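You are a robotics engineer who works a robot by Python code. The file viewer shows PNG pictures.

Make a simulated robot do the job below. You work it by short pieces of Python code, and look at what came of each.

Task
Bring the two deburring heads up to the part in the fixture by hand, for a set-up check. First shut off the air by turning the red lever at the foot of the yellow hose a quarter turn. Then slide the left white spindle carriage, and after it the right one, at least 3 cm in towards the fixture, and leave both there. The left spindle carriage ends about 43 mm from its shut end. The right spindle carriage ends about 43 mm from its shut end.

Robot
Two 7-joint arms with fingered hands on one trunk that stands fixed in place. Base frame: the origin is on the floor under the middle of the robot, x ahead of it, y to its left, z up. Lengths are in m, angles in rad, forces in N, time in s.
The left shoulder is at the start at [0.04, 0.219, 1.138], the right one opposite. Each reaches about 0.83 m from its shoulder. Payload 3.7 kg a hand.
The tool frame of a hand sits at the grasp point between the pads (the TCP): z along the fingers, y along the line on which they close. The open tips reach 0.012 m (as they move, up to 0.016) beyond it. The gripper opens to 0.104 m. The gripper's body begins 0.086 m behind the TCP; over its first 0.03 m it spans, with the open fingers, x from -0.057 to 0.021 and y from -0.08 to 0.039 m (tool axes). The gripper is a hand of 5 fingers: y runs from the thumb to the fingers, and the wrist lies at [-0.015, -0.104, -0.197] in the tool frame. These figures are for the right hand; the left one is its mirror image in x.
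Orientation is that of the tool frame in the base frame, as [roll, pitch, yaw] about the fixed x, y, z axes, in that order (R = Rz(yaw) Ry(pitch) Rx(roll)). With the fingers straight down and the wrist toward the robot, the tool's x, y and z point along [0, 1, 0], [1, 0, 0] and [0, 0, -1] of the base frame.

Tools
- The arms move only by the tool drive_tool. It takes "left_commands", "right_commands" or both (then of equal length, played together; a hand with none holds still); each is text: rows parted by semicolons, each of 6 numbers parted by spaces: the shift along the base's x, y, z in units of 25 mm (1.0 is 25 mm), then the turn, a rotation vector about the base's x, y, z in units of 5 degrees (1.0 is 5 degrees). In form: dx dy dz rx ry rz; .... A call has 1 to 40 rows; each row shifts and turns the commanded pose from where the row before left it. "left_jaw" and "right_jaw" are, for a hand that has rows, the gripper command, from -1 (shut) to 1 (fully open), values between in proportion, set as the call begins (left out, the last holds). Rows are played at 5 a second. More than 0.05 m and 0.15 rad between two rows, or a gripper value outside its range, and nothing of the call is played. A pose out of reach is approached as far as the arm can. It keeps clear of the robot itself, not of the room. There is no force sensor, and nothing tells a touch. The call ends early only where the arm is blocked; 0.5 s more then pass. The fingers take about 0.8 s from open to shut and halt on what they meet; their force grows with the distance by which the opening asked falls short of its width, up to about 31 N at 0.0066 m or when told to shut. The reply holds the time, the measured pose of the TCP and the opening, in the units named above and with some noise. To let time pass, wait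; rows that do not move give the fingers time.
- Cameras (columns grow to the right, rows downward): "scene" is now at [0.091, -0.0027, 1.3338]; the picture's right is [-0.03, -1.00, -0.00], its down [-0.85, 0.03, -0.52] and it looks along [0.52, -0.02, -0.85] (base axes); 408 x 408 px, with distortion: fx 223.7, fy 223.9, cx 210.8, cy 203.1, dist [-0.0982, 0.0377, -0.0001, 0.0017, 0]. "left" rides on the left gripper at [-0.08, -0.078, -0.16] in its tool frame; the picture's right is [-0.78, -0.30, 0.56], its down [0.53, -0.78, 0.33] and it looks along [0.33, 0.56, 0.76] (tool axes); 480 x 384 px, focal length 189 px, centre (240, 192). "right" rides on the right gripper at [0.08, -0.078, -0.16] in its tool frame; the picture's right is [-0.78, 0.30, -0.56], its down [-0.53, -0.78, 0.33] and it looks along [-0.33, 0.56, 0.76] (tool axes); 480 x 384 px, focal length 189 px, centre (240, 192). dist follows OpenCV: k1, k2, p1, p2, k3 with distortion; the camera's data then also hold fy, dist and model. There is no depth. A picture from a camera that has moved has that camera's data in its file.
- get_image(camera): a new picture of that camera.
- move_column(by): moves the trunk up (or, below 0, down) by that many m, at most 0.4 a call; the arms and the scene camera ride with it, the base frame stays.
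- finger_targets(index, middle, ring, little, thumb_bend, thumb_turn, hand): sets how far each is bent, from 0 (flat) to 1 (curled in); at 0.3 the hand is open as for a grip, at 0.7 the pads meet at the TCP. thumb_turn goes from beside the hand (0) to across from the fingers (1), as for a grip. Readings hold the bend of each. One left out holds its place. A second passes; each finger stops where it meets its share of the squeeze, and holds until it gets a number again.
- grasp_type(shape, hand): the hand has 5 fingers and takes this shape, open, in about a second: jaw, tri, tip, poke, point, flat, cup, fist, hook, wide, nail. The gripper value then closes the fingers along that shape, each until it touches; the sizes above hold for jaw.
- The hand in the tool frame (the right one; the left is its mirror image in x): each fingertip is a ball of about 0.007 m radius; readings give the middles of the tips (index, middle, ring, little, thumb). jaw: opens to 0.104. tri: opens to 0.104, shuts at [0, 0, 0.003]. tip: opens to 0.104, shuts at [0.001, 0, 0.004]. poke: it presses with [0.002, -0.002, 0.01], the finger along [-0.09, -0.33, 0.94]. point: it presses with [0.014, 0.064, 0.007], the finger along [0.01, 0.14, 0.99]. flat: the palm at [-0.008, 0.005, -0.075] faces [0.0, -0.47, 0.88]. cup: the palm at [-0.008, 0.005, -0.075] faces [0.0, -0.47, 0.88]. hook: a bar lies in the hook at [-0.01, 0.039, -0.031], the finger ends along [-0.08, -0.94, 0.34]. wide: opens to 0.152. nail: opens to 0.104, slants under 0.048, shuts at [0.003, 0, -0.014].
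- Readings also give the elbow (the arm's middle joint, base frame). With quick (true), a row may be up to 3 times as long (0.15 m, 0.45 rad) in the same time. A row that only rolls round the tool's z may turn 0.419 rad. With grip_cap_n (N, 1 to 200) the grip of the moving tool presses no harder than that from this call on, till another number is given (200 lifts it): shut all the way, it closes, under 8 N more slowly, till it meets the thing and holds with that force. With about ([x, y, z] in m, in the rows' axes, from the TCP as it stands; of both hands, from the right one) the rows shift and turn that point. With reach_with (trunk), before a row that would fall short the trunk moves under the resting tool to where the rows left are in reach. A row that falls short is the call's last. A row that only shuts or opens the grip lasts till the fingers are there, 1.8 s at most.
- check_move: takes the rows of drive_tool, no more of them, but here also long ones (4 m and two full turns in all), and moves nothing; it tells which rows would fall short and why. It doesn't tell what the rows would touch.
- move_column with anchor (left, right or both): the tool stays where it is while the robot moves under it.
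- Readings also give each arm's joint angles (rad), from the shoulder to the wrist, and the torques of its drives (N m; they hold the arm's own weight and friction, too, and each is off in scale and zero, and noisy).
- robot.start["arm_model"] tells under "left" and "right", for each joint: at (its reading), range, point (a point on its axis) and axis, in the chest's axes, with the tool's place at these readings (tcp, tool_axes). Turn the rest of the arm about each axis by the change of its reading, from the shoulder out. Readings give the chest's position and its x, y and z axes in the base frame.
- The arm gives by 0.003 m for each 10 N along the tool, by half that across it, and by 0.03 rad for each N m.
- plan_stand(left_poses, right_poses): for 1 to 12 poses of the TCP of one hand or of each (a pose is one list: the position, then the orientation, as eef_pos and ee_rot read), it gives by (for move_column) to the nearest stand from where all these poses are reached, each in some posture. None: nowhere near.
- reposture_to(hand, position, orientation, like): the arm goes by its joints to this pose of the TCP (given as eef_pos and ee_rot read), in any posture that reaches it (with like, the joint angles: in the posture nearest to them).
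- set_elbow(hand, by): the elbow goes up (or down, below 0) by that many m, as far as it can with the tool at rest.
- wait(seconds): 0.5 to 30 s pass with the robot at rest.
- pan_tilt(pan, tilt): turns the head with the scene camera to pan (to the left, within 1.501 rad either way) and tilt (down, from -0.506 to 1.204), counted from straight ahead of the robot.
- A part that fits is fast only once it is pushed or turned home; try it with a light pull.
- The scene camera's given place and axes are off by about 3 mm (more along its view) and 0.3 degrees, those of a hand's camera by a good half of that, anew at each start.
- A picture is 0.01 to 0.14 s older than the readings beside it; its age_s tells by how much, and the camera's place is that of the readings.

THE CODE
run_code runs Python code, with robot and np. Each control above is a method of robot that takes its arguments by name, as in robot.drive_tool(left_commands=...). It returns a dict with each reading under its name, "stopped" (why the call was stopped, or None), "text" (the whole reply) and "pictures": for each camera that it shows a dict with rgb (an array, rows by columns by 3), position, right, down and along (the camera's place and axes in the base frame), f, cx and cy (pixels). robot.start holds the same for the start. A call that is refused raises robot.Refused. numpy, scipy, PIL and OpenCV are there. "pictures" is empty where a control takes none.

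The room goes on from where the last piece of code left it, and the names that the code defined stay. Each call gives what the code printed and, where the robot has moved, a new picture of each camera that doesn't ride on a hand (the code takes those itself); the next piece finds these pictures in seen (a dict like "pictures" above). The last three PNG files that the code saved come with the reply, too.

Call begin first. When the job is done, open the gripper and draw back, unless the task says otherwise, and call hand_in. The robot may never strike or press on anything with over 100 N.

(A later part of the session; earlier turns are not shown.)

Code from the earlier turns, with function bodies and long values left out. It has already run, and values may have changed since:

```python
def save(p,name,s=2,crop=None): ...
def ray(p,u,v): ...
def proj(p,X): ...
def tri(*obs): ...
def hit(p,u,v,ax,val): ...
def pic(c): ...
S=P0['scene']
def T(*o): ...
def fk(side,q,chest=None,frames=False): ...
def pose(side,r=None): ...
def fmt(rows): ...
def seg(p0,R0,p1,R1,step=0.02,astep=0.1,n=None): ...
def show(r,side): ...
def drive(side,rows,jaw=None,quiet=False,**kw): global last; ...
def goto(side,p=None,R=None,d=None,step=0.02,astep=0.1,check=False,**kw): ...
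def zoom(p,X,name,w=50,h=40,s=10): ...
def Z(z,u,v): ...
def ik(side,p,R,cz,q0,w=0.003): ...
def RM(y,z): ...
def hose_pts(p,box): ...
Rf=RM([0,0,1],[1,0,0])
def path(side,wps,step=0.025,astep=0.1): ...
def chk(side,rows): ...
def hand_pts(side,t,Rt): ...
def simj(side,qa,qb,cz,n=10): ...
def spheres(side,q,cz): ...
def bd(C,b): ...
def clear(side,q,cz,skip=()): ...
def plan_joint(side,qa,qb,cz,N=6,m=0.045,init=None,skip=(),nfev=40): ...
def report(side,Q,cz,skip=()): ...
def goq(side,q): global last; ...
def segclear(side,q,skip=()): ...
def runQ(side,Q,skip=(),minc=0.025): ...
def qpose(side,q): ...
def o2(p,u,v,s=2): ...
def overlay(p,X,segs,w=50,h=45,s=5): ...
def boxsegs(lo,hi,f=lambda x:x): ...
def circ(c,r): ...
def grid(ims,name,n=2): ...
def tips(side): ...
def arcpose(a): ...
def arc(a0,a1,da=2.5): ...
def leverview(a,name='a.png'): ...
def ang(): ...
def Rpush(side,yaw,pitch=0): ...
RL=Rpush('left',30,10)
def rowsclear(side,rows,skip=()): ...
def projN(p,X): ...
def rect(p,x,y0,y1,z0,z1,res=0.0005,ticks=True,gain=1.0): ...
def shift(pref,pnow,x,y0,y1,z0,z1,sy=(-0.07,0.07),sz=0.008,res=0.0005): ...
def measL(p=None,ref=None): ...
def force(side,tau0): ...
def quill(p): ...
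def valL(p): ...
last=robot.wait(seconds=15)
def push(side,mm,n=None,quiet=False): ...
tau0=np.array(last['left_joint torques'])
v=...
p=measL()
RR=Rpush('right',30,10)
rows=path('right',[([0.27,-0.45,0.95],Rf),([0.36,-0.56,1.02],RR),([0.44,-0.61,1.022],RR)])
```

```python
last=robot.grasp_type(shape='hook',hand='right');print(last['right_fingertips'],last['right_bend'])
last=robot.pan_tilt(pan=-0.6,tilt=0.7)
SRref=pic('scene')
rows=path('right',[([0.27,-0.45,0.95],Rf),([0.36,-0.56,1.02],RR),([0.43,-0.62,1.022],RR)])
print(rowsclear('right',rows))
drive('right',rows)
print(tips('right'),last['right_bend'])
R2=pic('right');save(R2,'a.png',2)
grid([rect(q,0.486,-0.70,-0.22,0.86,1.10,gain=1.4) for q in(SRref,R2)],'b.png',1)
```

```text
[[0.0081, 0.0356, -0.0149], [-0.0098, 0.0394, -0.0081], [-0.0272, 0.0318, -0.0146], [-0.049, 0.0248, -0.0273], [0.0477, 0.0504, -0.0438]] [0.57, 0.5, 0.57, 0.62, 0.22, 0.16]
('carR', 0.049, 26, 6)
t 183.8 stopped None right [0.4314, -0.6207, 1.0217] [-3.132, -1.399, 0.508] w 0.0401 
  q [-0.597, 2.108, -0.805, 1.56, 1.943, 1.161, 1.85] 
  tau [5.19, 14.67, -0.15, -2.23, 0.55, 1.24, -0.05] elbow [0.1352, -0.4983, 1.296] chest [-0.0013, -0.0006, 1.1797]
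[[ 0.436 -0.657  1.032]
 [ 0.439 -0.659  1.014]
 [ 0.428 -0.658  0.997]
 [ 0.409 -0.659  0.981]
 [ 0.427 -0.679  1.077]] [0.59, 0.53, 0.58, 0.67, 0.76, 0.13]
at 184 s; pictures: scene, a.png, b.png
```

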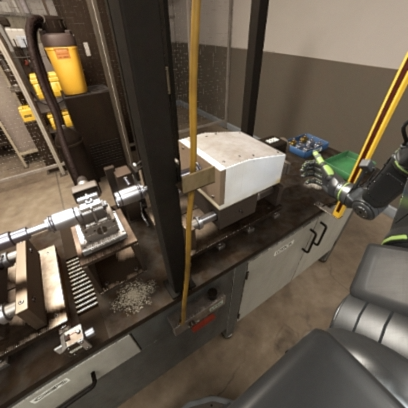

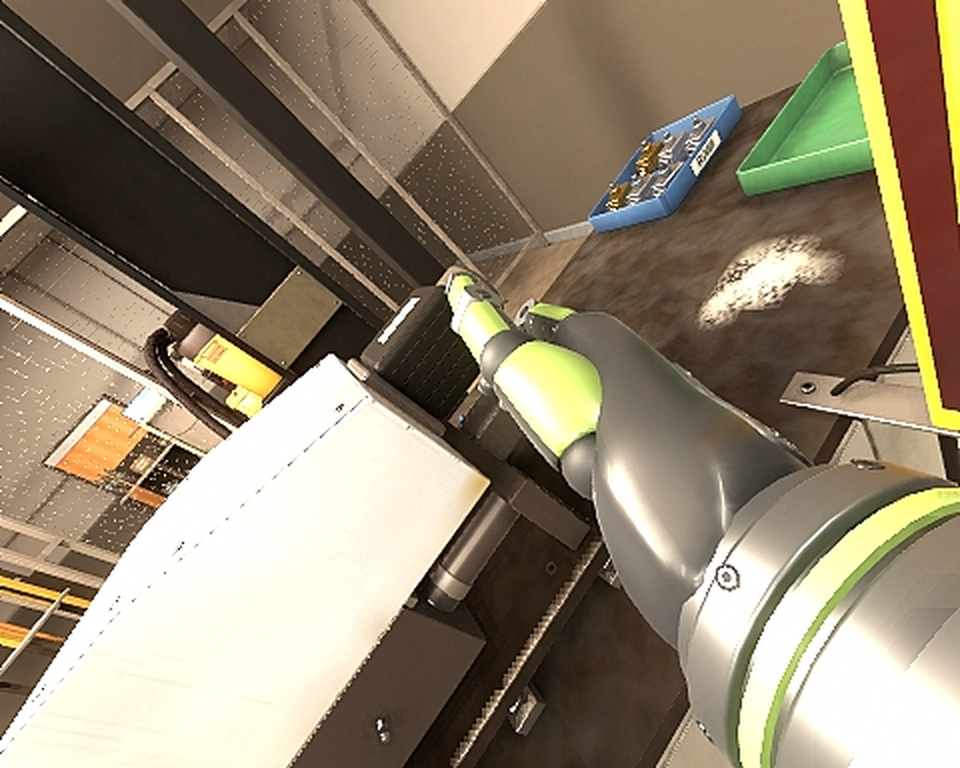

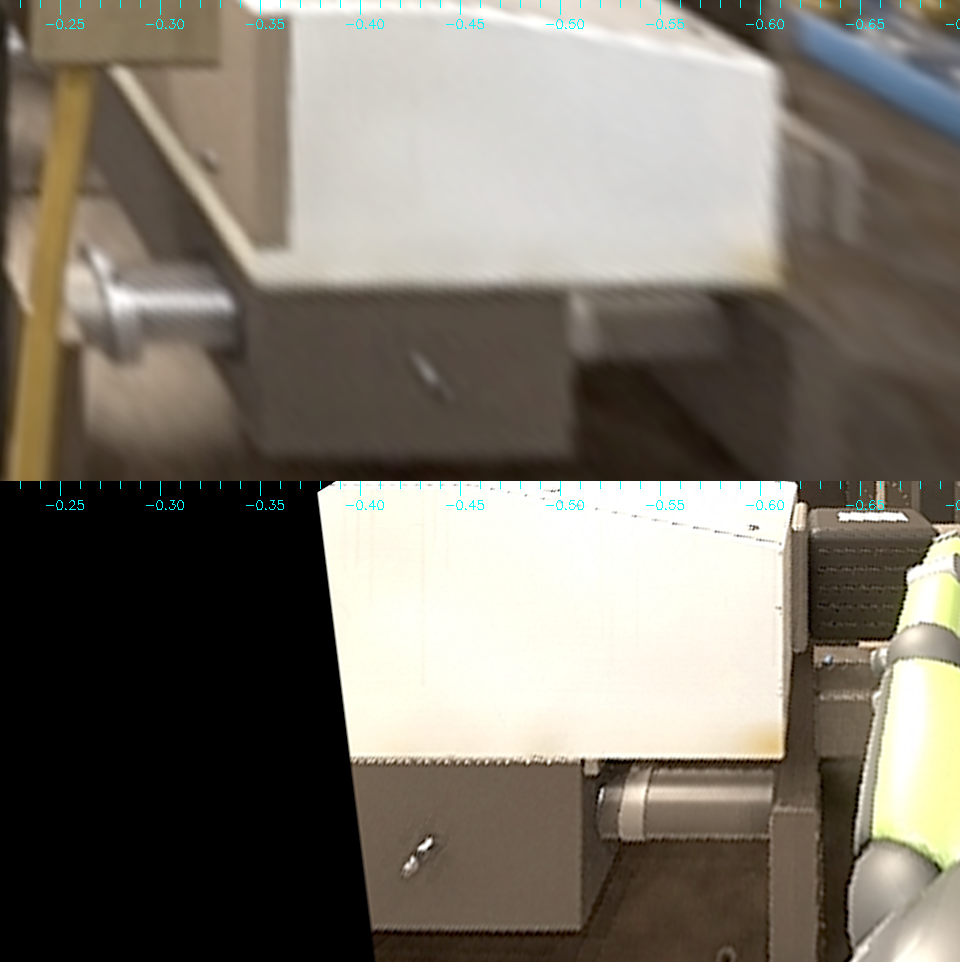

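```python
last=robot.set_elbow(hand='right',by=-0.14);show(last,'right')
last=robot.finger_targets(little=0.53,hand='right')
rows=path('right',[([0.46,-0.612,1.022],RR),([0.508,-0.603,1.022],RR)],0.01);chk('right',rows+[[0,2,0,0,0,0]]*2)
drive('right',rows);print(tips('right'),last['right_bend'])
R3=pic('right');save(R3,'a.png',2)
SRref=pic('scene')
def measR(p=None,verbose=True):
    p=p or pic('scene')
    a=shift(SRref,p,0.485,-0.385,-0.345,0.95,1.04,(-0.01,0.06),0.004)
    b=shift(SRref,p,0.485,-0.52,-0.49,0.88,0.925,(-0.01,0.06),0.004)
    h=shift(SRref,p,0.596,-0.155,-0.095,1.03,1.058,(-0.005,0.055),0.004)
    f=shift(SRref,p,0.596,-0.05,-0.01,1.03,1.08,(-0.005,0.005),0.004)
    if verbose: print('   edge',a,'base',b,'head',h,'fixture',f)
    return a[0]-f[0]
measR();measR()
grid([rect(SRref,0.485,-0.66,-0.24,0.86,1.10,res=0.0004,gain=1.4),rect(SRref,0.596,-0.36,0.06,0.99,1.09,res=0.0004)[:,:len(np.arange(-0.24,-0.66,-0.0004))]],'b.png',1)
```

```text
t 187.6 stopped None right [0.4295, -0.6194, 1.0238] [3.14, -1.4, 0.522] w 0.0401 
  q [1.508, 1.885, -1.93, 1.581, 1.021, 0.33, 1.983] 
  tau [-1.55, 1.68, 5.87, 1.11, 0.53, 0.99, -0.1] elbow [-0.0405, -0.5272, 1.163] chest [-0.001, 0.0001, 1.1643]
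11 every row is in reach
right fingertips at the last pose, as now bent (base frame): [[0.514, -0.539, 1.032], [0.517, -0.54, 1.013], [0.507, -0.54, 0.996], [0.487, -0.529, 0.98], [0.505, -0.56, 1.076]]
t 191.2 stopped None right [0.5105, -0.6019, 1.0211] [-3.134, -1.399, 0.514] w 0.0356 
  q [1.623, 1.669, -2.033, 1.478, 1.379, 0.276, 1.676] 
  tau [3.44, -0.2, 6.03, 1.07, 0.23, 1.04, -0.04] elbow [0.0276, -0.5385, 1.1561] chest [0.0002, 0.0002, 1.1658]
[[ 0.515 -0.639  1.032]
 [ 0.518 -0.64   1.013]
 [ 0.507 -0.639  0.997]
 [ 0.501 -0.632  0.978]
 [ 0.506 -0.66   1.076]] [0.59, 0.53, 0.58, 0.61, 0.76, 0.13]
   edge [-0.013  0.     1.   ] base [0.029 0.    0.998] head [-0.015  0.     1.   ] fixture [-0.006  0.     1.   ]
   edge [-0.006  0.     1.   ] base [0.079 0.    0.998] head [-0.014  0.     1.   ] fixture [-0.004  0.     1.   ]
at 191 s; pictures: scene, a.png, b.png
```

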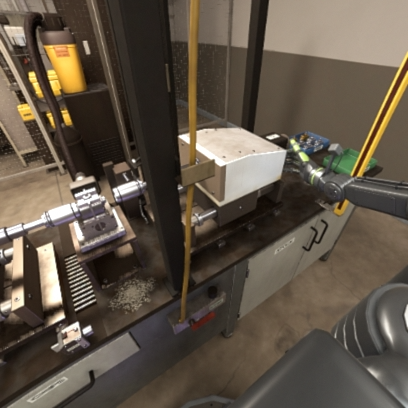

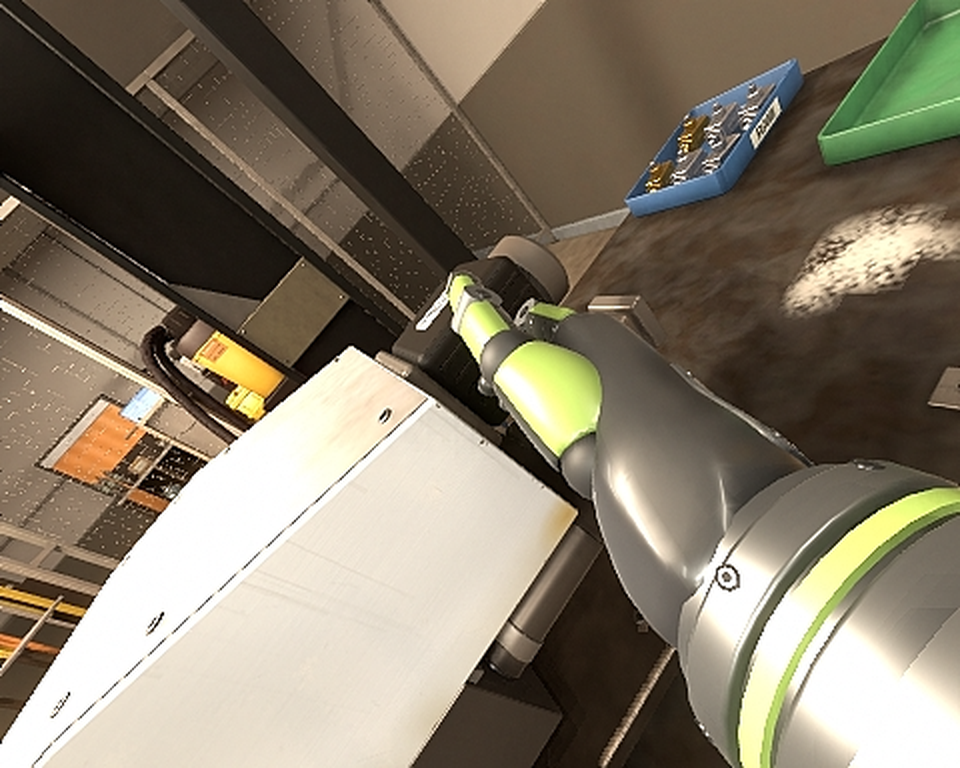

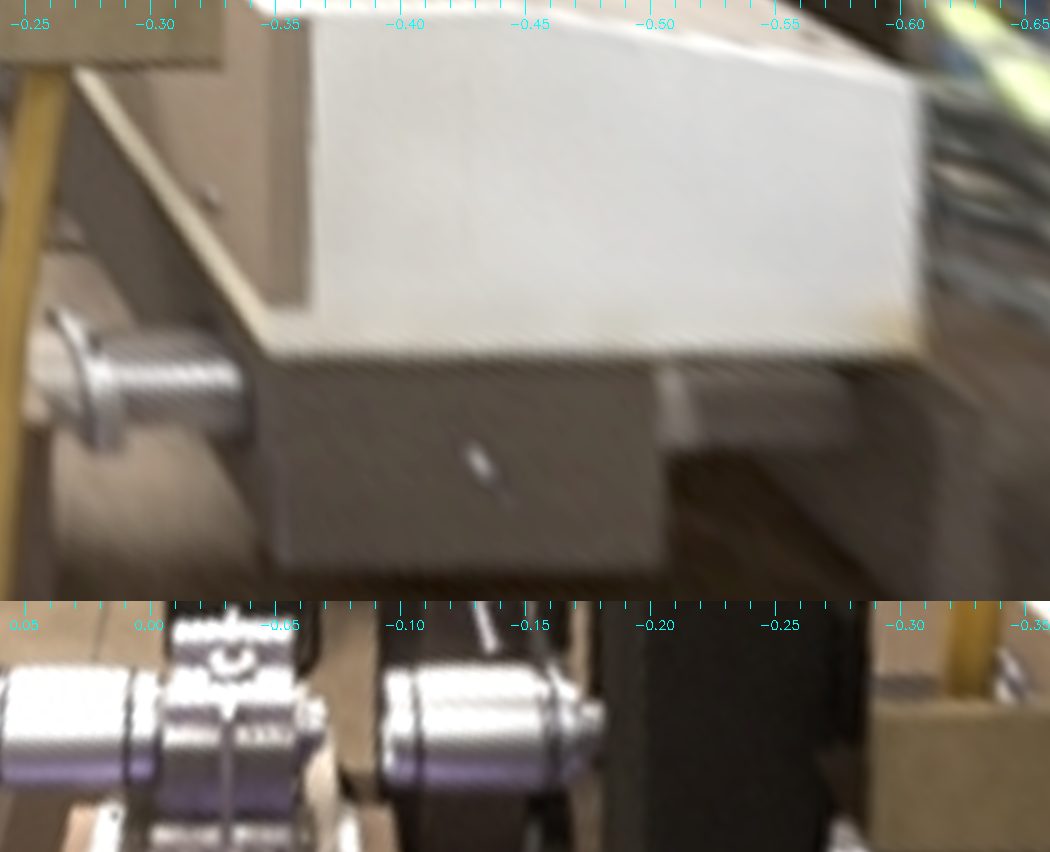

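```python
tau0=np.array(last['right_joint torques'])
push('right',20,6);print(measR())
push('right',20,10);print(measR())
push('right',14,7);print(measR())
```

```text
t 192.7 pos [0.5096, -0.583, 1.0221] F [ 2.497  1.039 -0.506] tips y [-0.62  -0.621 -0.621 -0.619] bend [0.58, 0.53, 0.58, 0.53]
   edge [-0.081  0.     0.999] base [0.217 0.5   0.992] head [-0.11   0.     0.997] fixture [-0.02   0.     0.991]
-0.06141653284430504
t 195.1 pos [0.5066, -0.5747, 1.0208] F [ 3.339 16.246 -1.295] tips y [-0.615 -0.616 -0.614 -0.614] bend [0.53, 0.5, 0.54, 0.52]
   edge [3.997 0.    0.997] base [4.528 0.5   0.983] head [ 4.053 -0.5    0.99 ] fixture [0.146 0.    0.977]
3.8510757386684418
t 196.9 pos [0.5075, -0.5592, 1.0209] F [ 3.167 16.219 -0.666] tips y [-0.6   -0.599 -0.599 -0.596] bend [0.54, 0.5, 0.55, 0.53]
   edge [18.598  0.     0.996] base [19.158  4.     0.948] head [19.203 -0.5    0.988] fixture [0.192 0.    0.976]
18.40534508228302
at 197 s; pictures: scene
```

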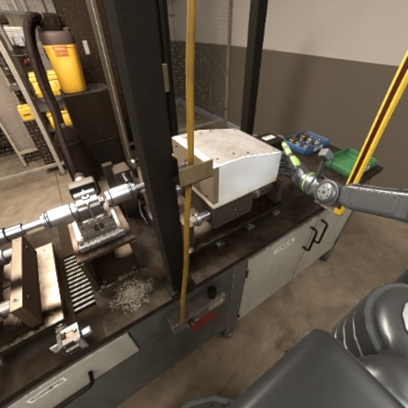

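```python
push('right',12,6);v=measR();print(v)
for i in range(14):
    if v>42.3:break
    d=min(5,43.3-v+0.7)
    F=push('right',d);v=measR();print('  travel %.1f'%v)
    if abs(F[1])>45 or last['stopped']:break
```

```text
t 198.5 pos [0.5061, -0.5467, 1.0195] F [ 0.493 16.971 -0.168] tips y [-0.587 -0.587 -0.586 -0.584] bend [0.54, 0.5, 0.55, 0.53]
   edge [30.393  0.     0.997] base [30.945  4.     0.957] head [30.924 -0.5    0.968] fixture [0.178 0.    0.98 ]
30.21453893184662
t 199.3 pos [0.5076, -0.5456, 1.0209] F [-0.079 19.76  -0.295] tips y [-0.586 -0.586 -0.585 -0.583] bend [0.53, 0.5, 0.55, 0.53]
   edge [32.275  0.     0.997] base [32.694  4.     0.964] head [32.764 -0.5    0.968] fixture [0.045 0.    0.982]
  travel 32.2
t 200.1 pos [0.5058, -0.5432, 1.0207] F [ 0.677 24.477 -0.926] tips y [-0.584 -0.586 -0.584 -0.581] bend [0.52, 0.49, 0.53, 0.52]
   edge [32.453  0.     0.996] base [32.789  4.     0.951] head [32.815 -0.5    0.968] fixture [0.113 0.    0.982]
  travel 32.3
t 201.2 pos [0.5056, -0.5413, 1.0223] F [-2.324 27.899  1.328] tips y [-0.584 -0.585 -0.583 -0.582] bend [0.5, 0.47, 0.52, 0.5]
   edge [34.328  0.     0.995] base [35.287  4.     0.954] head [32.915 -0.5    0.971] fixture [0.182 0.    0.983]
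  travel 34.1
t 202.1 pos [0.5037, -0.5365, 1.0216] F [-0.574 29.273 -0.049] tips y [-0.582 -0.582 -0.581 -0.578] bend [0.48, 0.45, 0.5, 0.49]
   edge [35.749  0.     0.996] base [36.18   4.     0.951] head [32.772 -0.5    0.967] fixture [0.14 0.   0.98]
  travel 35.6
t 203.2 pos [0.5034, -0.533, 1.0219] F [ 2.208 29.502 -0.951] tips y [-0.579 -0.58  -0.578 -0.578] bend [0.46, 0.43, 0.48, 0.47]
   edge [37.536  0.     0.996] base [38.245  4.     0.965] head [32.826 -0.5    0.964] fixture [0.076 0.    0.985]
  travel 37.5
t 204.3 pos [0.5018, -0.5297, 1.0207] F [ 1.009 31.367 -1.323] tips y [-0.579 -0.58  -0.579 -0.578] bend [0.43, 0.4, 0.45, 0.45]
   edge [38.161  0.     0.996] base [38.93   4.     0.961] head [32.926 -0.5    0.965] fixture [0.194 0.    0.979]
  travel 38.0
t 205.4 pos [0.501, -0.5241, 1.0209] F [ 5.306 30.886 -2.07 ] tips y [-0.576 -0.577 -0.577 -0.576] bend [0.41, 0.38, 0.42, 0.43]
   edge [38.58   0.     0.996] base [39.136  4.     0.961] head [32.823 -0.5    0.964] fixture [0.152 0.    0.984]
  travel 38.4
t 206.5 pos [0.501, -0.5209, 1.0208] F [ 6.47  32.025 -2.908] tips y [-0.577 -0.578 -0.577 -0.576] bend [0.38, 0.35, 0.39, 0.4]
   edge [39.259  0.     0.996] base [39.617  4.     0.962] head [32.946 -1.     0.963] fixture [0.235 0.    0.976]
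  travel 39.0
t 207.6 pos [0.5002, -0.5168, 1.0213] F [10.541 31.922 -3.828] tips y [-0.575 -0.577 -0.576 -0.575] bend [0.35, 0.32, 0.36, 0.36]
   edge [39.767  0.     0.995] base [40.424  4.     0.966] head [32.956 -0.5    0.963] fixture [0.234 0.    0.979]
  travel 39.5
t 208.7 pos [0.5012, -0.5136, 1.0205] F [11.845 32.27  -5.298] tips y [-0.576 -0.577 -0.576 -0.576] bend [0.33, 0.29, 0.33, 0.32]
   edge [39.731  0.     0.995] base [40.131  4.     0.948] head [32.879 -0.5    0.965] fixture [0.223 0.    0.979]
  travel 39.5
t 209.8 pos [0.5019, -0.508, 1.0222] F [10.079 33.318 -4.21 ] tips y [-0.576 -0.576 -0.575 -0.575] bend [0.29, 0.27, 0.29, 0.28]
   edge [39.884  0.     0.995] base [40.582  4.     0.956] head [32.961 -0.5    0.963] fixture [0.265 0.    0.979]
  travel 39.6
t 210.9 pos [0.5016, -0.5039, 1.0204] F [11.475 32.692 -4.056] tips y [-0.575 -0.574 -0.575 -0.575] bend [0.25, 0.24, 0.26, 0.22]
   edge [40.823  0.     0.995] base [41.341  4.     0.95 ] head [32.94  -1.     0.963] fixture [0.216 0.    0.978]
  travel 40.6
t 211.8 pos [0.5022, -0.5012, 1.0217] F [10.528 32.581 -4.442] tips y [-0.576 -0.576 -0.575 -0.577] bend [0.22, 0.22, 0.23, 0.17]
   edge [40.95   0.     0.995] base [41.346  4.     0.953] head [32.976 -0.5    0.963] fixture [0.335 0.    0.978]
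  travel 40.6
t 212.5 pos [0.5006, -0.4989, 1.0201] F [ 5.814 34.282 -2.314] tips y [-0.576 -0.576 -0.576 -0.578] bend [0.2, 0.2, 0.21, 0.13]
   edge [40.858  0.     0.996] base [41.535  4.     0.946] head [32.903 -0.5    0.965] fixture [0.115 0.    0.983]
  travel 40.7
at 213 s; pictures: scene
```

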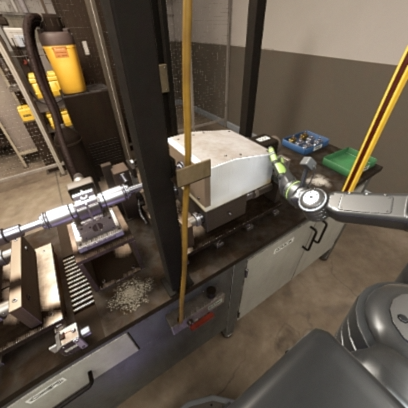

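```python
push('right',-40,20);print(measR())
push('right',-30,15);print(measR())
push('right',-25,8);print(measR())
Rend=pic('right');save(Rend,'a.png',2)
grid([rect(q,0.512,-0.58,-0.42,0.88,0.95,res=0.00016,gain=1.6) for q in(R2,R3,Rend)],'b.png',1)
```

```text
t 217.0 pos [0.5087, -0.5126, 1.0221] F [-4.422  4.361 -0.539] tips y [-0.577 -0.576 -0.577 -0.578] bend [0.32, 0.28, 0.31, 0.28]
   edge [41.051  0.     0.996] base [41.156  4.     0.936] head [32.855 -0.5    0.965] fixture [0.054 0.    0.992]
40.99748468771577
t 220.3 pos [0.5091, -0.5401, 1.0212] F [-2.522  0.745  0.448] tips y [-0.601 -0.597 -0.597 -0.606] bend [0.35, 0.33, 0.37, 0.28]
   edge [41.154  0.     0.996] base [41.284  4.     0.947] head [32.789 -0.5    0.964] fixture [0.048 0.    0.992]
41.106123227626085
t 222.2 pos [0.5085, -0.5637, 1.0202] F [-0.925 -0.196  0.763] tips y [-0.625 -0.621 -0.621 -0.629] bend [0.35, 0.33, 0.37, 0.28]
   edge [41.049  0.     0.996] base [41.721  4.     0.965] head [32.701 -0.5    0.969] fixture [0.173 0.    0.976]
40.87536719441414
at 222 s; pictures: scene, a.png, b.png
```

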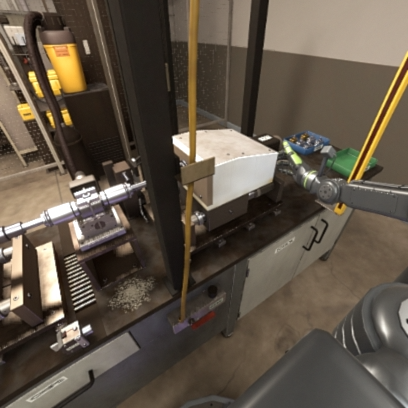

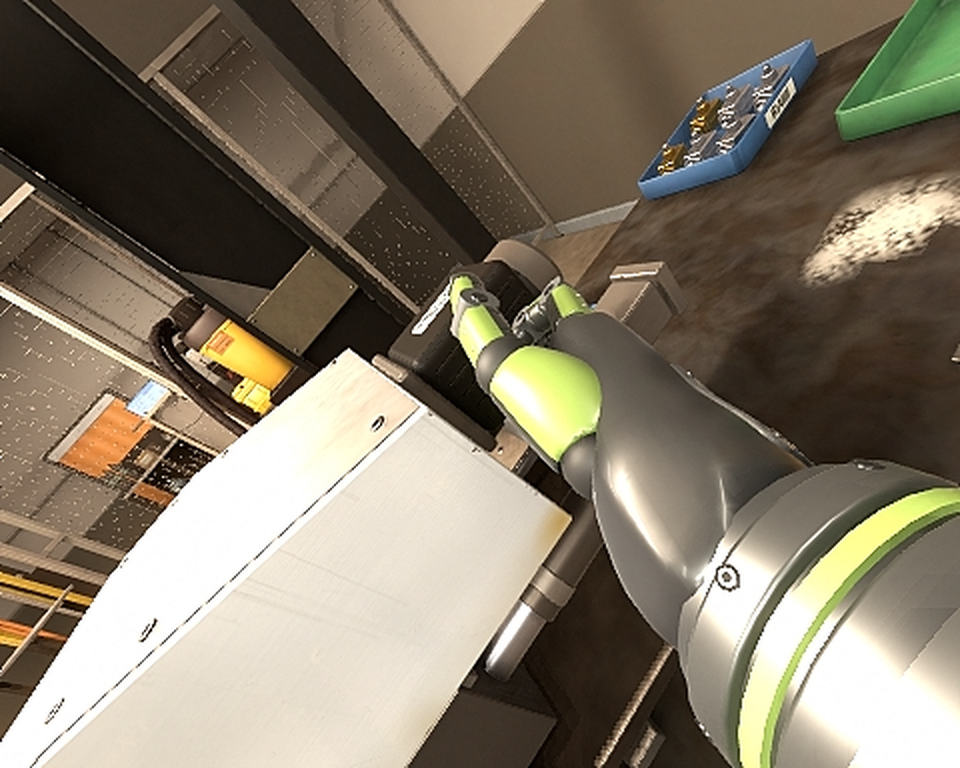

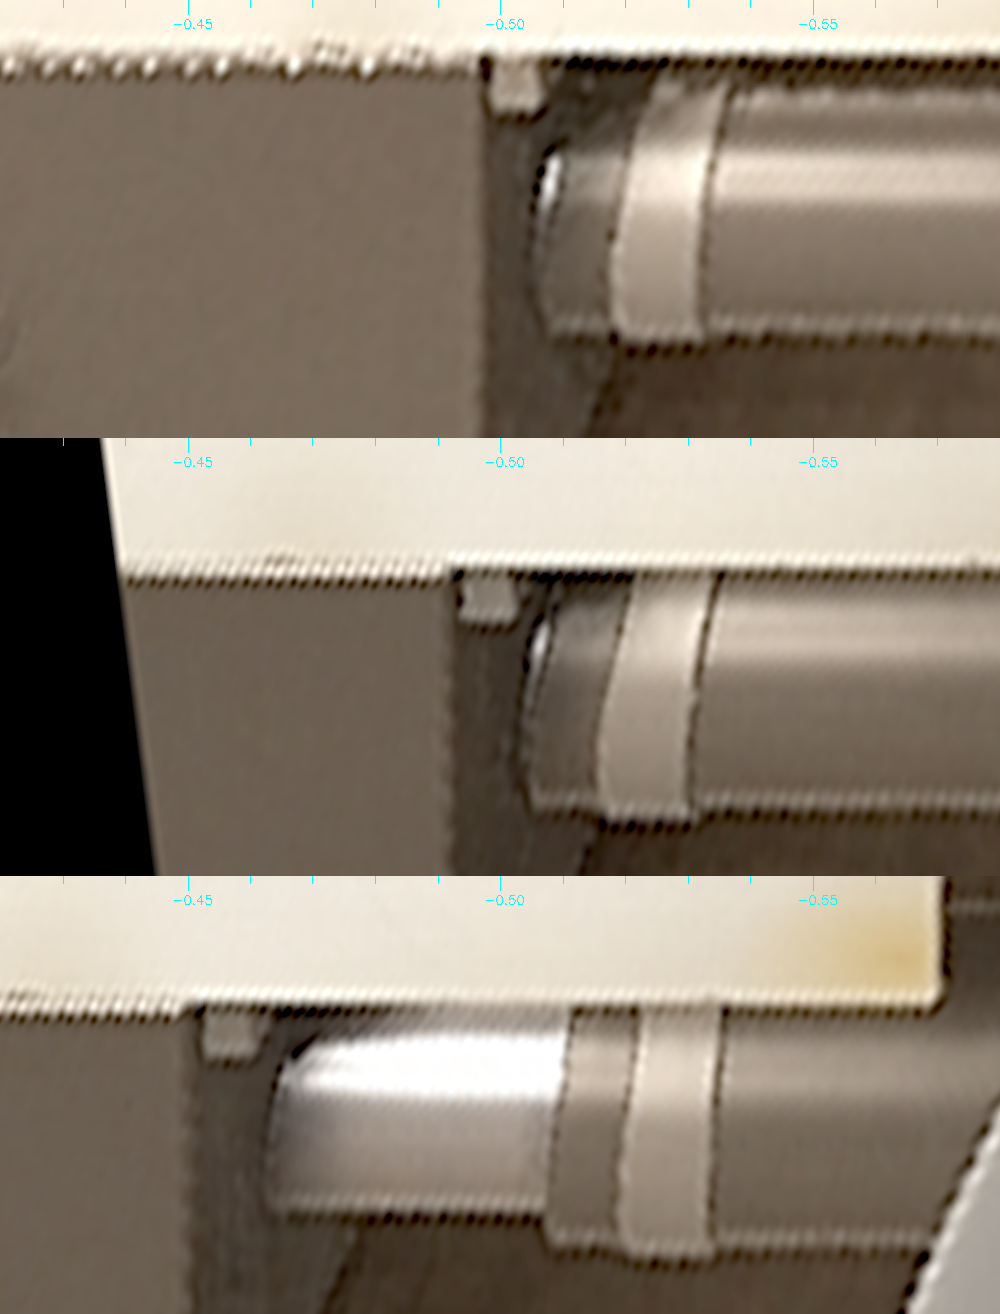

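```python
last=robot.drive_tool(right_commands="0 -0.2 0 0 0 0",grip_cap_n=200)
last=robot.grasp_type(shape='hook',hand='right')
last=robot.finger_targets(little=0.53,hand='right')
last=robot.wait(seconds=0.8);print(tips('right'),last['right_bend'])
tau0=np.array(last['right_joint torques'])
push('right',28,8);push('right',24,12);v=measR();print(v)
for i in range(12):
    if v>42.3:break
    F=push('right',2.5);v=measR();print('  travel %.1f'%v)
    if abs(F[1])>45 or last['stopped'] or last['right_bend'][1]<0.33:break
```

```text
[[ 0.512 -0.606  1.031]
 [ 0.517 -0.607  1.012]
 [ 0.506 -0.606  0.995]
 [ 0.501 -0.602  0.974]
 [ 0.504 -0.628  1.076]] [0.6, 0.52, 0.58, 0.59, 0.74, 0.13]
t 228.3 pos [0.5081, -0.5428, 1.0213] F [-2.461  0.002  0.371] tips y [-0.579 -0.58  -0.579 -0.579] bend [0.6, 0.52, 0.58, 0.53]
t 231.2 pos [0.5057, -0.5358, 1.0195] F [-0.948 24.244 -0.077] tips y [-0.576 -0.577 -0.576 -0.573] bend [0.53, 0.49, 0.54, 0.52]
   edge [40.814  0.     0.996] base [41.406  4.     0.952] head [32.797 -0.5    0.969] fixture [0.097 0.    0.967]
40.71690025180578
t 232.1 pos [0.5063, -0.5352, 1.02] F [-0.697 25.658 -1.047] tips y [-0.577 -0.577 -0.577 -0.574] bend [0.52, 0.48, 0.53, 0.52]
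   edge [40.824  0.     0.996] base [41.662  4.     0.946] head [32.898 -0.5    0.966] fixture [0.35  0.    0.968]
  travel 40.5
t 233.0 pos [0.5063, -0.5352, 1.0197] F [-2.323 29.036  0.251] tips y [-0.577 -0.577 -0.577 -0.574] bend [0.52, 0.48, 0.53, 0.52]
   edge [41.044  0.     0.996] base [41.319  4.     0.951] head [32.872 -0.5    0.967] fixture [0.218 0.    0.969]
  travel 40.8
t 233.9 pos [0.505, -0.535, 1.0203] F [-2.913 32.605  0.897] tips y [-0.577 -0.578 -0.577 -0.575] bend [0.51, 0.48, 0.53, 0.51]
   edge [40.829  0.     0.995] base [41.444  4.     0.954] head [32.921 -0.5    0.968] fixture [0.245 0.    0.976]
  travel 40.6
t 234.8 pos [0.5054, -0.5346, 1.0204] F [-0.278 34.197  1.028] tips y [-0.577 -0.577 -0.576 -0.574] bend [0.51, 0.48, 0.53, 0.51]
   edge [41.226  0.     0.995] base [42.064  4.     0.957] head [32.834 -0.5    0.965] fixture [0.2   0.    0.978]
  travel 41.0
t 235.5 pos [0.5047, -0.532, 1.0191] F [-1.942 34.833  0.389] tips y [-0.574 -0.575 -0.575 -0.572] bend [0.51, 0.47, 0.52, 0.51]
   edge [43.178  0.     0.995] base [43.635  4.     0.953] head [33.004 -0.5    0.96 ] fixture [0.321 0.    0.976]
  travel 42.9
at 235 s; pictures: scene
```

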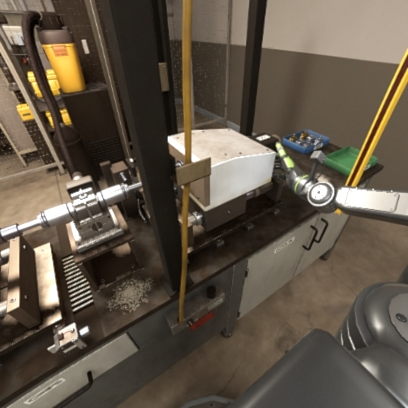

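```python
push('right',-20,10);print(measR())
push('right',-20,30);print(measR())
push('right',-28,7);print(measR())
goto('right',d=[-0.10,0,0],step=0.015)
goto('right',d=[-0.04,0.02,0],step=0.015)
last=robot.wait(seconds=5)
print(measR());Rend=pic('right');save(Rend,'a.png',2)
```

```text
t 237.9 pos [0.5064, -0.5358, 1.0185] F [-1.354 13.316 -0.325] tips y [-0.574 -0.576 -0.575 -0.572] bend [0.55, 0.51, 0.56, 0.53]
   edge [43.203  0.     0.995] base [43.784  4.     0.948] head [32.73  -0.5    0.966] fixture [0.059 0.    0.981]
43.14442725479603
t 244.0 pos [0.5091, -0.5465, 1.0214] F [-2.064 -0.027  0.318] tips y [-0.583 -0.584 -0.585 -0.583] bend [0.59, 0.53, 0.58, 0.53]
   edge [43.068  0.     0.995] base [43.745  4.     0.961] head [32.749 -0.5    0.968] fixture [0.227 0.    0.973]
42.84159907698631
t 245.7 pos [0.5096, -0.5746, 1.0212] F [-4.444  0.17   0.96 ] tips y [-0.611 -0.612 -0.613 -0.611] bend [0.59, 0.53, 0.58, 0.53]
   edge [43.042  0.     0.995] base [43.729  4.     0.962] head [32.709 -0.5    0.968] fixture [0.246 0.    0.974]
42.795585468411446
t 247.7 stopped None right [0.4074, -0.575, 1.02] [-3.123, -1.397, 0.506] w 0.0356 
  q [1.379, 1.963, -1.888, 1.791, 1.405, 0.361, 1.581] 
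  tau [-1.17, 2.73, 6.17, 0.99, 0.02, 1.29, -0.03] elbow [-0.0629, -0.5197, 1.1803] chest [-0.0011, -0.0002, 1.1667]
t 248.8 stopped None right [0.3684, -0.5562, 1.019] [-3.123, -1.397, 0.506] w 0.0356 
  q [1.382, 2.075, -1.963, 1.913, 1.412, 0.415, 1.511] 
  tau [-3.17, 2.89, 5.49, 0.72, 0.04, 1.32, 0.04] elbow [-0.0918, -0.5067, 1.1952] chest [-0.0013, -0.0002, 1.1767]
   edge [43.313  0.     0.997] base [43.779  4.     0.93 ] head [32.906 -0.5    0.966] fixture [-0.036  0.     0.971]
43.34932944178581
at 254 s; pictures: scene, a.png
```

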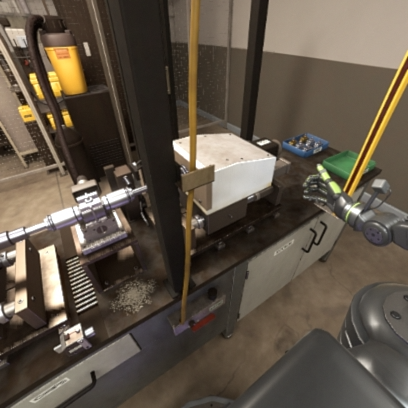

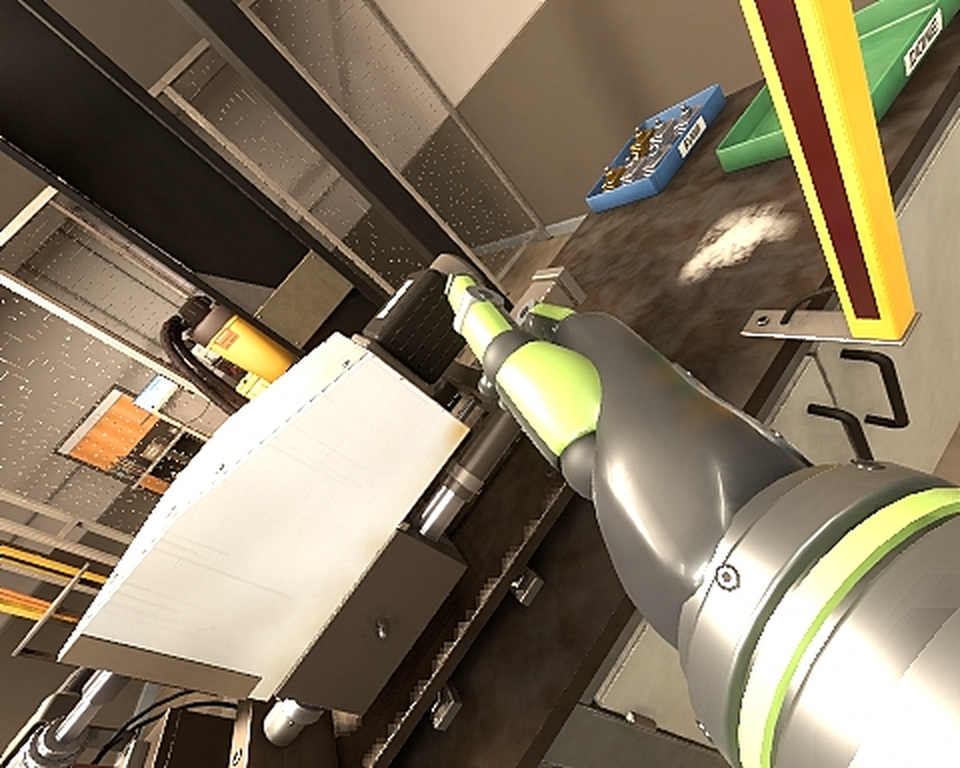

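```python
for s,d in(('left',[-0.05,0.03,0]),('right',[-0.045,0,0])):
    rows=path(s,[(pose(s)[0]+d,None)],0.015);r=robot.check_move(**{s+'_commands':fmt(rows)});print(r['text'].split('\n')[0])
    if 'every row' in r['text']: drive(s,rows)
    last=robot.grasp_type(shape='jaw',hand=s)
last=robot.wait(seconds=10)
print(last['left_width'],last['right_width'],tips('left'),tips('right'))
print('right',measR())
last=robot.pan_tilt(pan=0.6,tilt=0.7);p=measL();quill(p)
last=robot.pan_tilt(pan=-0.03,tilt=0.9);p=pic('scene');save(p,'a.png',2.5)
grid([rect(q,0.344,-0.30,-0.08,0.60,0.76,res=0.0004,gain=1.4) for q in(S,p)],'b.png',2)
```

```text
every row is in reach
t 255.8 stopped None left [0.3254, 0.4935, 1.023] [3.117, 1.395, 2.594] w 0.0352 
  q [1.436, 2.257, -2.035, 2.176, -1.574, -0.382, -1.918] 
  tau [-1.16, 0.59, 7.11, 0.82, -0.23, -1.53, -0.09] elbow [-0.1457, 0.4774, 1.1885] chest [-0.002, -0.0002, 1.1738]
every row is in reach
t 258.0 stopped None right [0.3224, -0.5549, 1.0205] [-3.135, -1.398, 0.518] w 0.0356 
  q [1.279, 2.18, -1.951, 1.955, 1.281, 0.506, 1.637] 
  tau [-4.49, 4.3, 4.93, 1.3, 0.08, 1.2, -0.02] elbow [-0.1206, -0.4894, 1.215] chest [-0.0022, -0.0002, 1.1738]
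0.0982 0.1009 [[0.357 0.541 1.03 ]
 [0.357 0.544 1.012]
 [0.35  0.547 0.996]
 [0.332 0.557 0.984]
 [0.297 0.442 1.023]] [[ 0.355 -0.603  1.026]
 [ 0.353 -0.604  1.009]
 [ 0.348 -0.608  0.994]
 [ 0.328 -0.616  0.983]
 [ 0.294 -0.502  1.02 ]]
   edge [43.379  0.     0.996] base [43.637  4.     0.937] head [32.923 -0.5    0.965] fixture [0.106 0.    0.968]
right 43.27260482311249
sticker [-38.145   0.      0.992] edge [-38.043   0.      0.998] fixed [-0.036  0.     0.971] => -38.1 -38.0
   sleeve -38.2 head -28.2 fixture 0.0
at 272 s; pictures: scene, a.png, b.png
```

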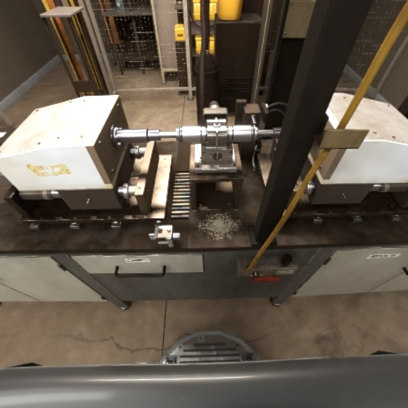

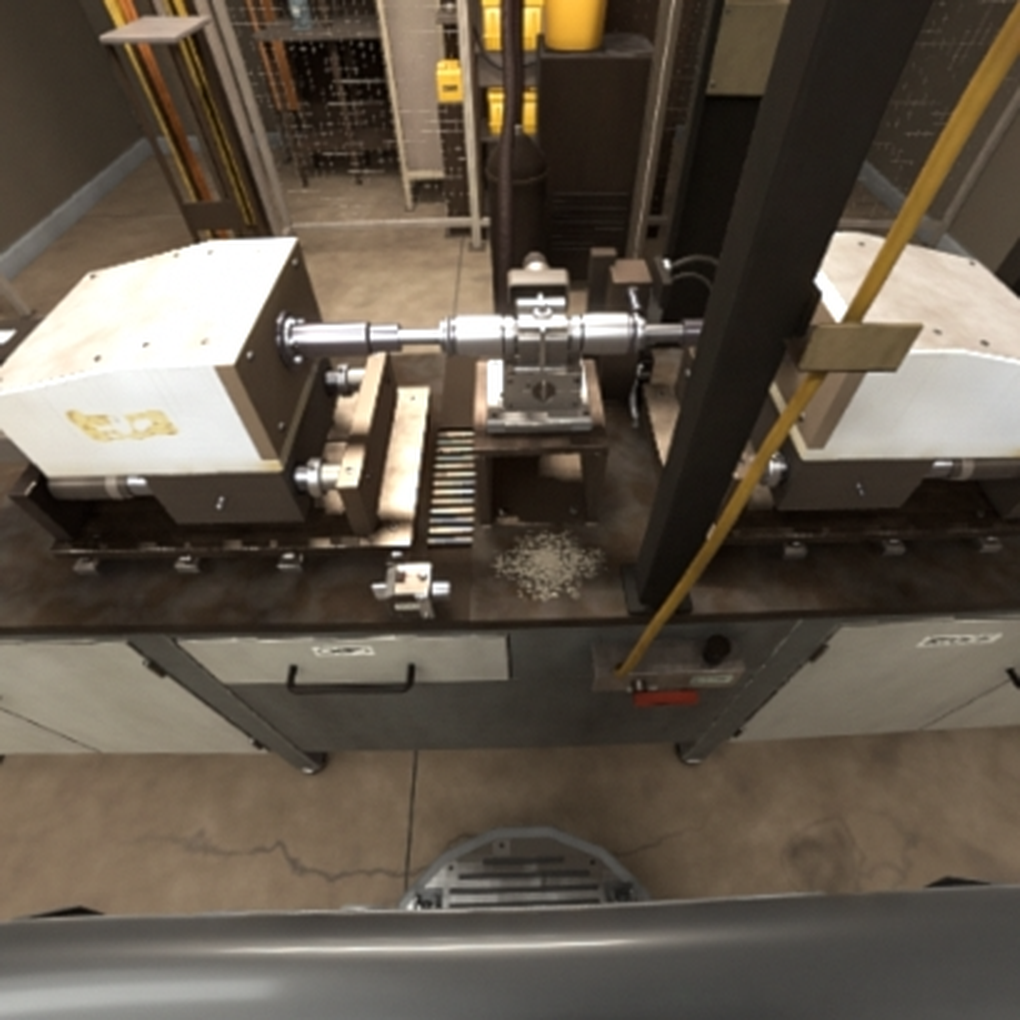

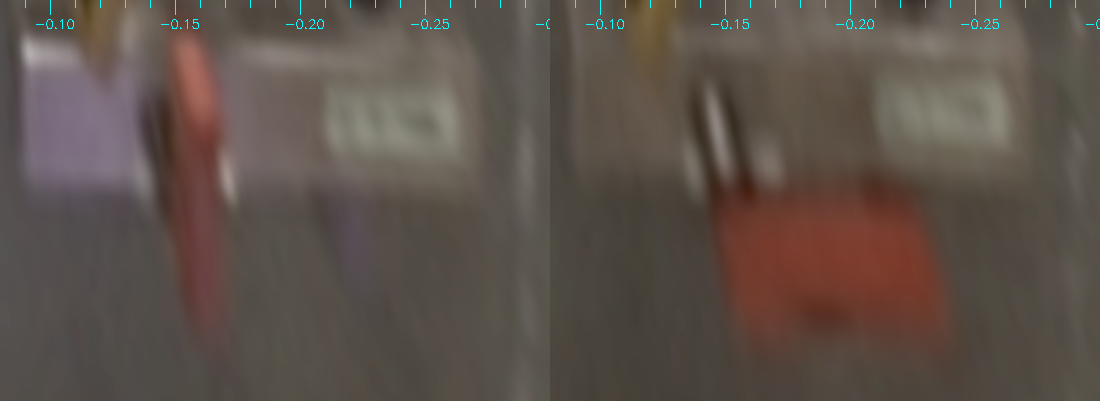

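```python
last=robot.pan_tilt(pan=0.6,tilt=0.7)
for i in range(5):
    p=pic('scene');print(last['time_s'],'%.2f'%valL(p),end=' ');quill(p)
    if i<4: last=robot.wait(seconds=20)
last=robot.pan_tilt(pan=-0.6,tilt=0.7);print('right',measR())
```

```text
273.6 38.36    sleeve -38.2 head -28.3 fixture -0.1
293.6 38.37    sleeve -38.2 head -28.2 fixture -0.2
313.6 38.37    sleeve -38.3 head -28.2 fixture -0.2
333.6 38.38    sleeve -38.2 head -28.2 fixture -0.2
353.6 38.38    sleeve -38.2 head -28.2 fixture -0.2
   edge [42.998  0.     0.996] base [43.415  4.     0.938] head [32.707 -0.5    0.963] fixture [-0.078  0.     0.967]
right 43.076673209667206
at 355 s; pictures: scene
```

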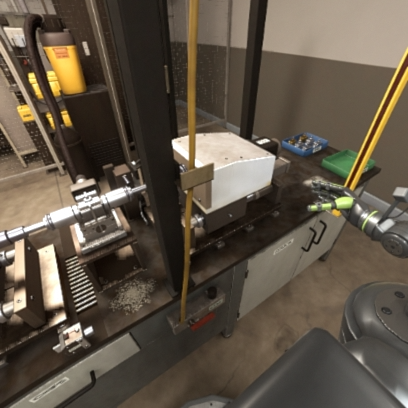

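```python
last=robot.pan_tilt(pan=0.6,tilt=0.7)
last=robot.grasp_type(shape='hook',hand='left')
last=robot.finger_targets(little=0.52,hand='left')
last=robot.wait(seconds=1)
rows=path('left',[([0.42,0.503,1.022],RL),([0.508,0.500,1.022],RL)],0.012);chk('left',rows+[[0,-2.6,0,0,0,0]])
drive('left',rows);print(tips('left'),last['left_bend'])
tau0=np.array(last['left_joint torques'])
print(valL(pic('scene')))
push('left',28,8);push('left',22,11);v0=valL(pic('scene'));print(v0)
```

```text
17 every row is in reach
left fingertips at the last pose, as now bent (base frame): [[0.513, 0.471, 1.033], [0.517, 0.473, 1.014], [0.506, 0.472, 0.998], [0.507, 0.472, 0.977], [0.505, 0.493, 1.078]]
t 364.8 stopped None left [0.5102, 0.5005, 1.0229] [3.117, 1.395, 2.594] w 0.0355 
  q [1.36, 1.676, -1.819, 1.836, -0.853, -0.426, -2.412] 
  tau [6.27, 2.09, 8.27, 0.11, -0.26, -1.14, -0.12] elbow [0.025, 0.537, 1.1712] chest [-0.0009, 0.0003, 1.1731]
[[0.514 0.536 1.034]
 [0.519 0.538 1.015]
 [0.508 0.537 0.998]
 [0.509 0.538 0.977]
 [0.506 0.558 1.079]] [0.59, 0.52, 0.58, 0.52, 0.78, 0.13]
38.202096176147464
t 366.9 pos [0.5096, 0.4728, 1.0237] F [-3.838 -0.339  0.258] tips y [0.508 0.51  0.51  0.51 ] bend [0.59, 0.52, 0.58, 0.52]
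t 369.5 pos [0.5056, 0.4671, 1.0231] F [ 19.452 -18.812  -9.565] tips y [0.508 0.508 0.507 0.505] bend [0.53, 0.49, 0.54, 0.51]
38.2345516204834
at 369 s; pictures: scene
```

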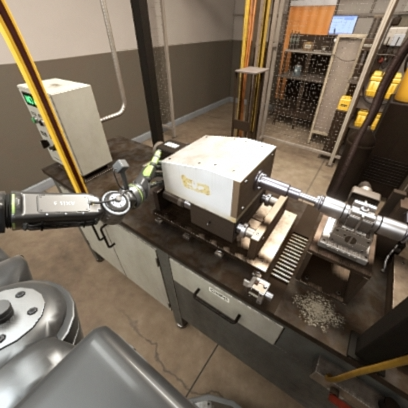

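```python
push('left',7,5);v=valL(pic('scene'));print(v)
for i in range(16):
    if v>39.5:break
    F=push('left',1.0,2,quiet=True);last=robot.wait(seconds=0.5);v=valL(pic('scene'));print('F %.1f travel %.2f'%(F[1],v))
    if abs(F[1])>40:break
```

```text
t 371.0 pos [0.5074, 0.4647, 1.0228] F [ 29.649 -25.148 -11.399] tips y [0.507 0.507 0.507 0.505] bend [0.51, 0.48, 0.53, 0.5]
38.29244155883789
F -27.0 travel 38.37
F -28.9 travel 38.34
F -30.1 travel 38.53
F -31.1 travel 38.57
F -32.0 travel 38.73
F -32.0 travel 38.83
F -32.5 travel 39.49
F -33.3 travel 39.89
at 382 s; pictures: scene
```

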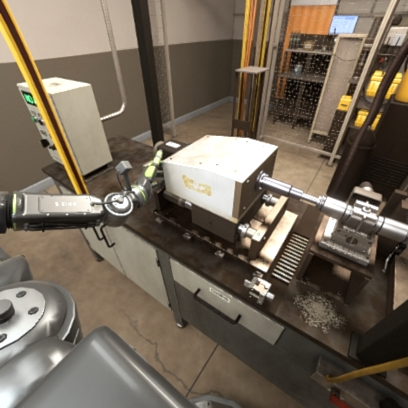

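```python
push('left',-18,12);print(valL(pic('scene')))
push('left',-22,36);print(valL(pic('scene')))
push('left',-28,7);print(valL(pic('scene')))
goto('left',d=[-0.10,0,0],step=0.015)
goto('left',d=[-0.083,-0.005,0],step=0.015)
last=robot.grasp_type(shape='jaw',hand='left')
for i in range(5):
    last=robot.wait(seconds=30);p=pic('scene');print(last['time_s'],'%.2f'%valL(p),end=' ');quill(p)
```

```text
t 384.4 pos [0.5071, 0.4657, 1.0216] F [ 15.872 -14.59   -7.967] tips y [0.505 0.505 0.505 0.503] bend [0.54, 0.5, 0.55, 0.52]
39.9497615814209
t 392.0 pos [0.5098, 0.4758, 1.0234] F [-4.043 -0.468  0.615] tips y [0.512 0.513 0.514 0.513] bend [0.59, 0.52, 0.58, 0.52]
39.853144836425784
t 393.8 pos [0.5093, 0.5014, 1.0229] F [-7.279 -0.278  1.721] tips y [0.537 0.538 0.539 0.539] bend [0.59, 0.52, 0.58, 0.52]
39.836816024780276
t 395.7 stopped None left [0.4095, 0.5032, 1.024] [-3.123, 1.393, 2.637] w 0.036 
  q [1.239, 1.96, -1.833, 2.049, -1.171, -0.476, -2.15] 
  tau [2.59, 4.54, 7.44, 0.03, -0.34, -1.18, -0.06] elbow [-0.0586, 0.5187, 1.2069] chest [-0.0015, -0.0005, 1.1747]
t 397.4 stopped None left [0.3257, 0.4978, 1.0237] [-3.123, 1.393, 2.637] w 0.036 
  q [1.216, 2.197, -1.946, 2.168, -1.522, -0.531, -1.89] 
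  tau [-0.59, 4.45, 6.84, 0.21, -0.22, -1.35, -0.07] elbow [-0.1252, 0.4861, 1.2273] chest [-0.0017, -0.0006, 1.1743]
428.3 39.76    sleeve -40.0 head -28.3 fixture -0.1
458.4 39.74    sleeve -40.0 head -28.3 fixture -0.2
488.6 39.76    sleeve -40.0 head -28.3 fixture -0.2
518.7 39.75    sleeve -40.0 head -28.3 fixture -0.2
548.8 39.75    sleeve -40.0 head -28.3 fixture -0.1
at 549 s; pictures: scene
```

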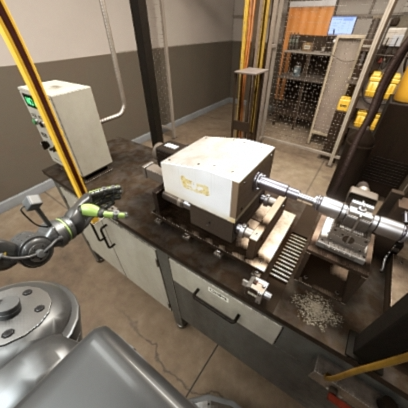

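```python
last=robot.pan_tilt(pan=-0.6,tilt=0.7);print('right',measR())
last=robot.pan_tilt(pan=-0.03,tilt=0.9);p=pic('scene');save(p,'a.png',2.5)
l=pic('left');r=pic('right')
grid([rect(l,0.512,0.36,0.52,0.88,0.95,res=0.00016,gain=1.5)[:,:1000],rect(r,0.512,-0.58,-0.42,0.88,0.95,res=0.00016,gain=1.5)[:,:1000]],'b.png',1)
print(last['left_width'],last['right_width'],last['left_eef_pos'],last['right_eef_pos'])
```

```text
edge [41.536  0.     0.996] base [42.435  4.     0.928] head [32.948 -0.5    0.966] fixture [0.193 0.    0.965]
right 41.34316921234131
0.0953 0.1009 [0.3258, 0.4977, 1.0237] [0.3231, -0.5551, 1.0202]
at 555 s; pictures: scene, a.png, b.png
```

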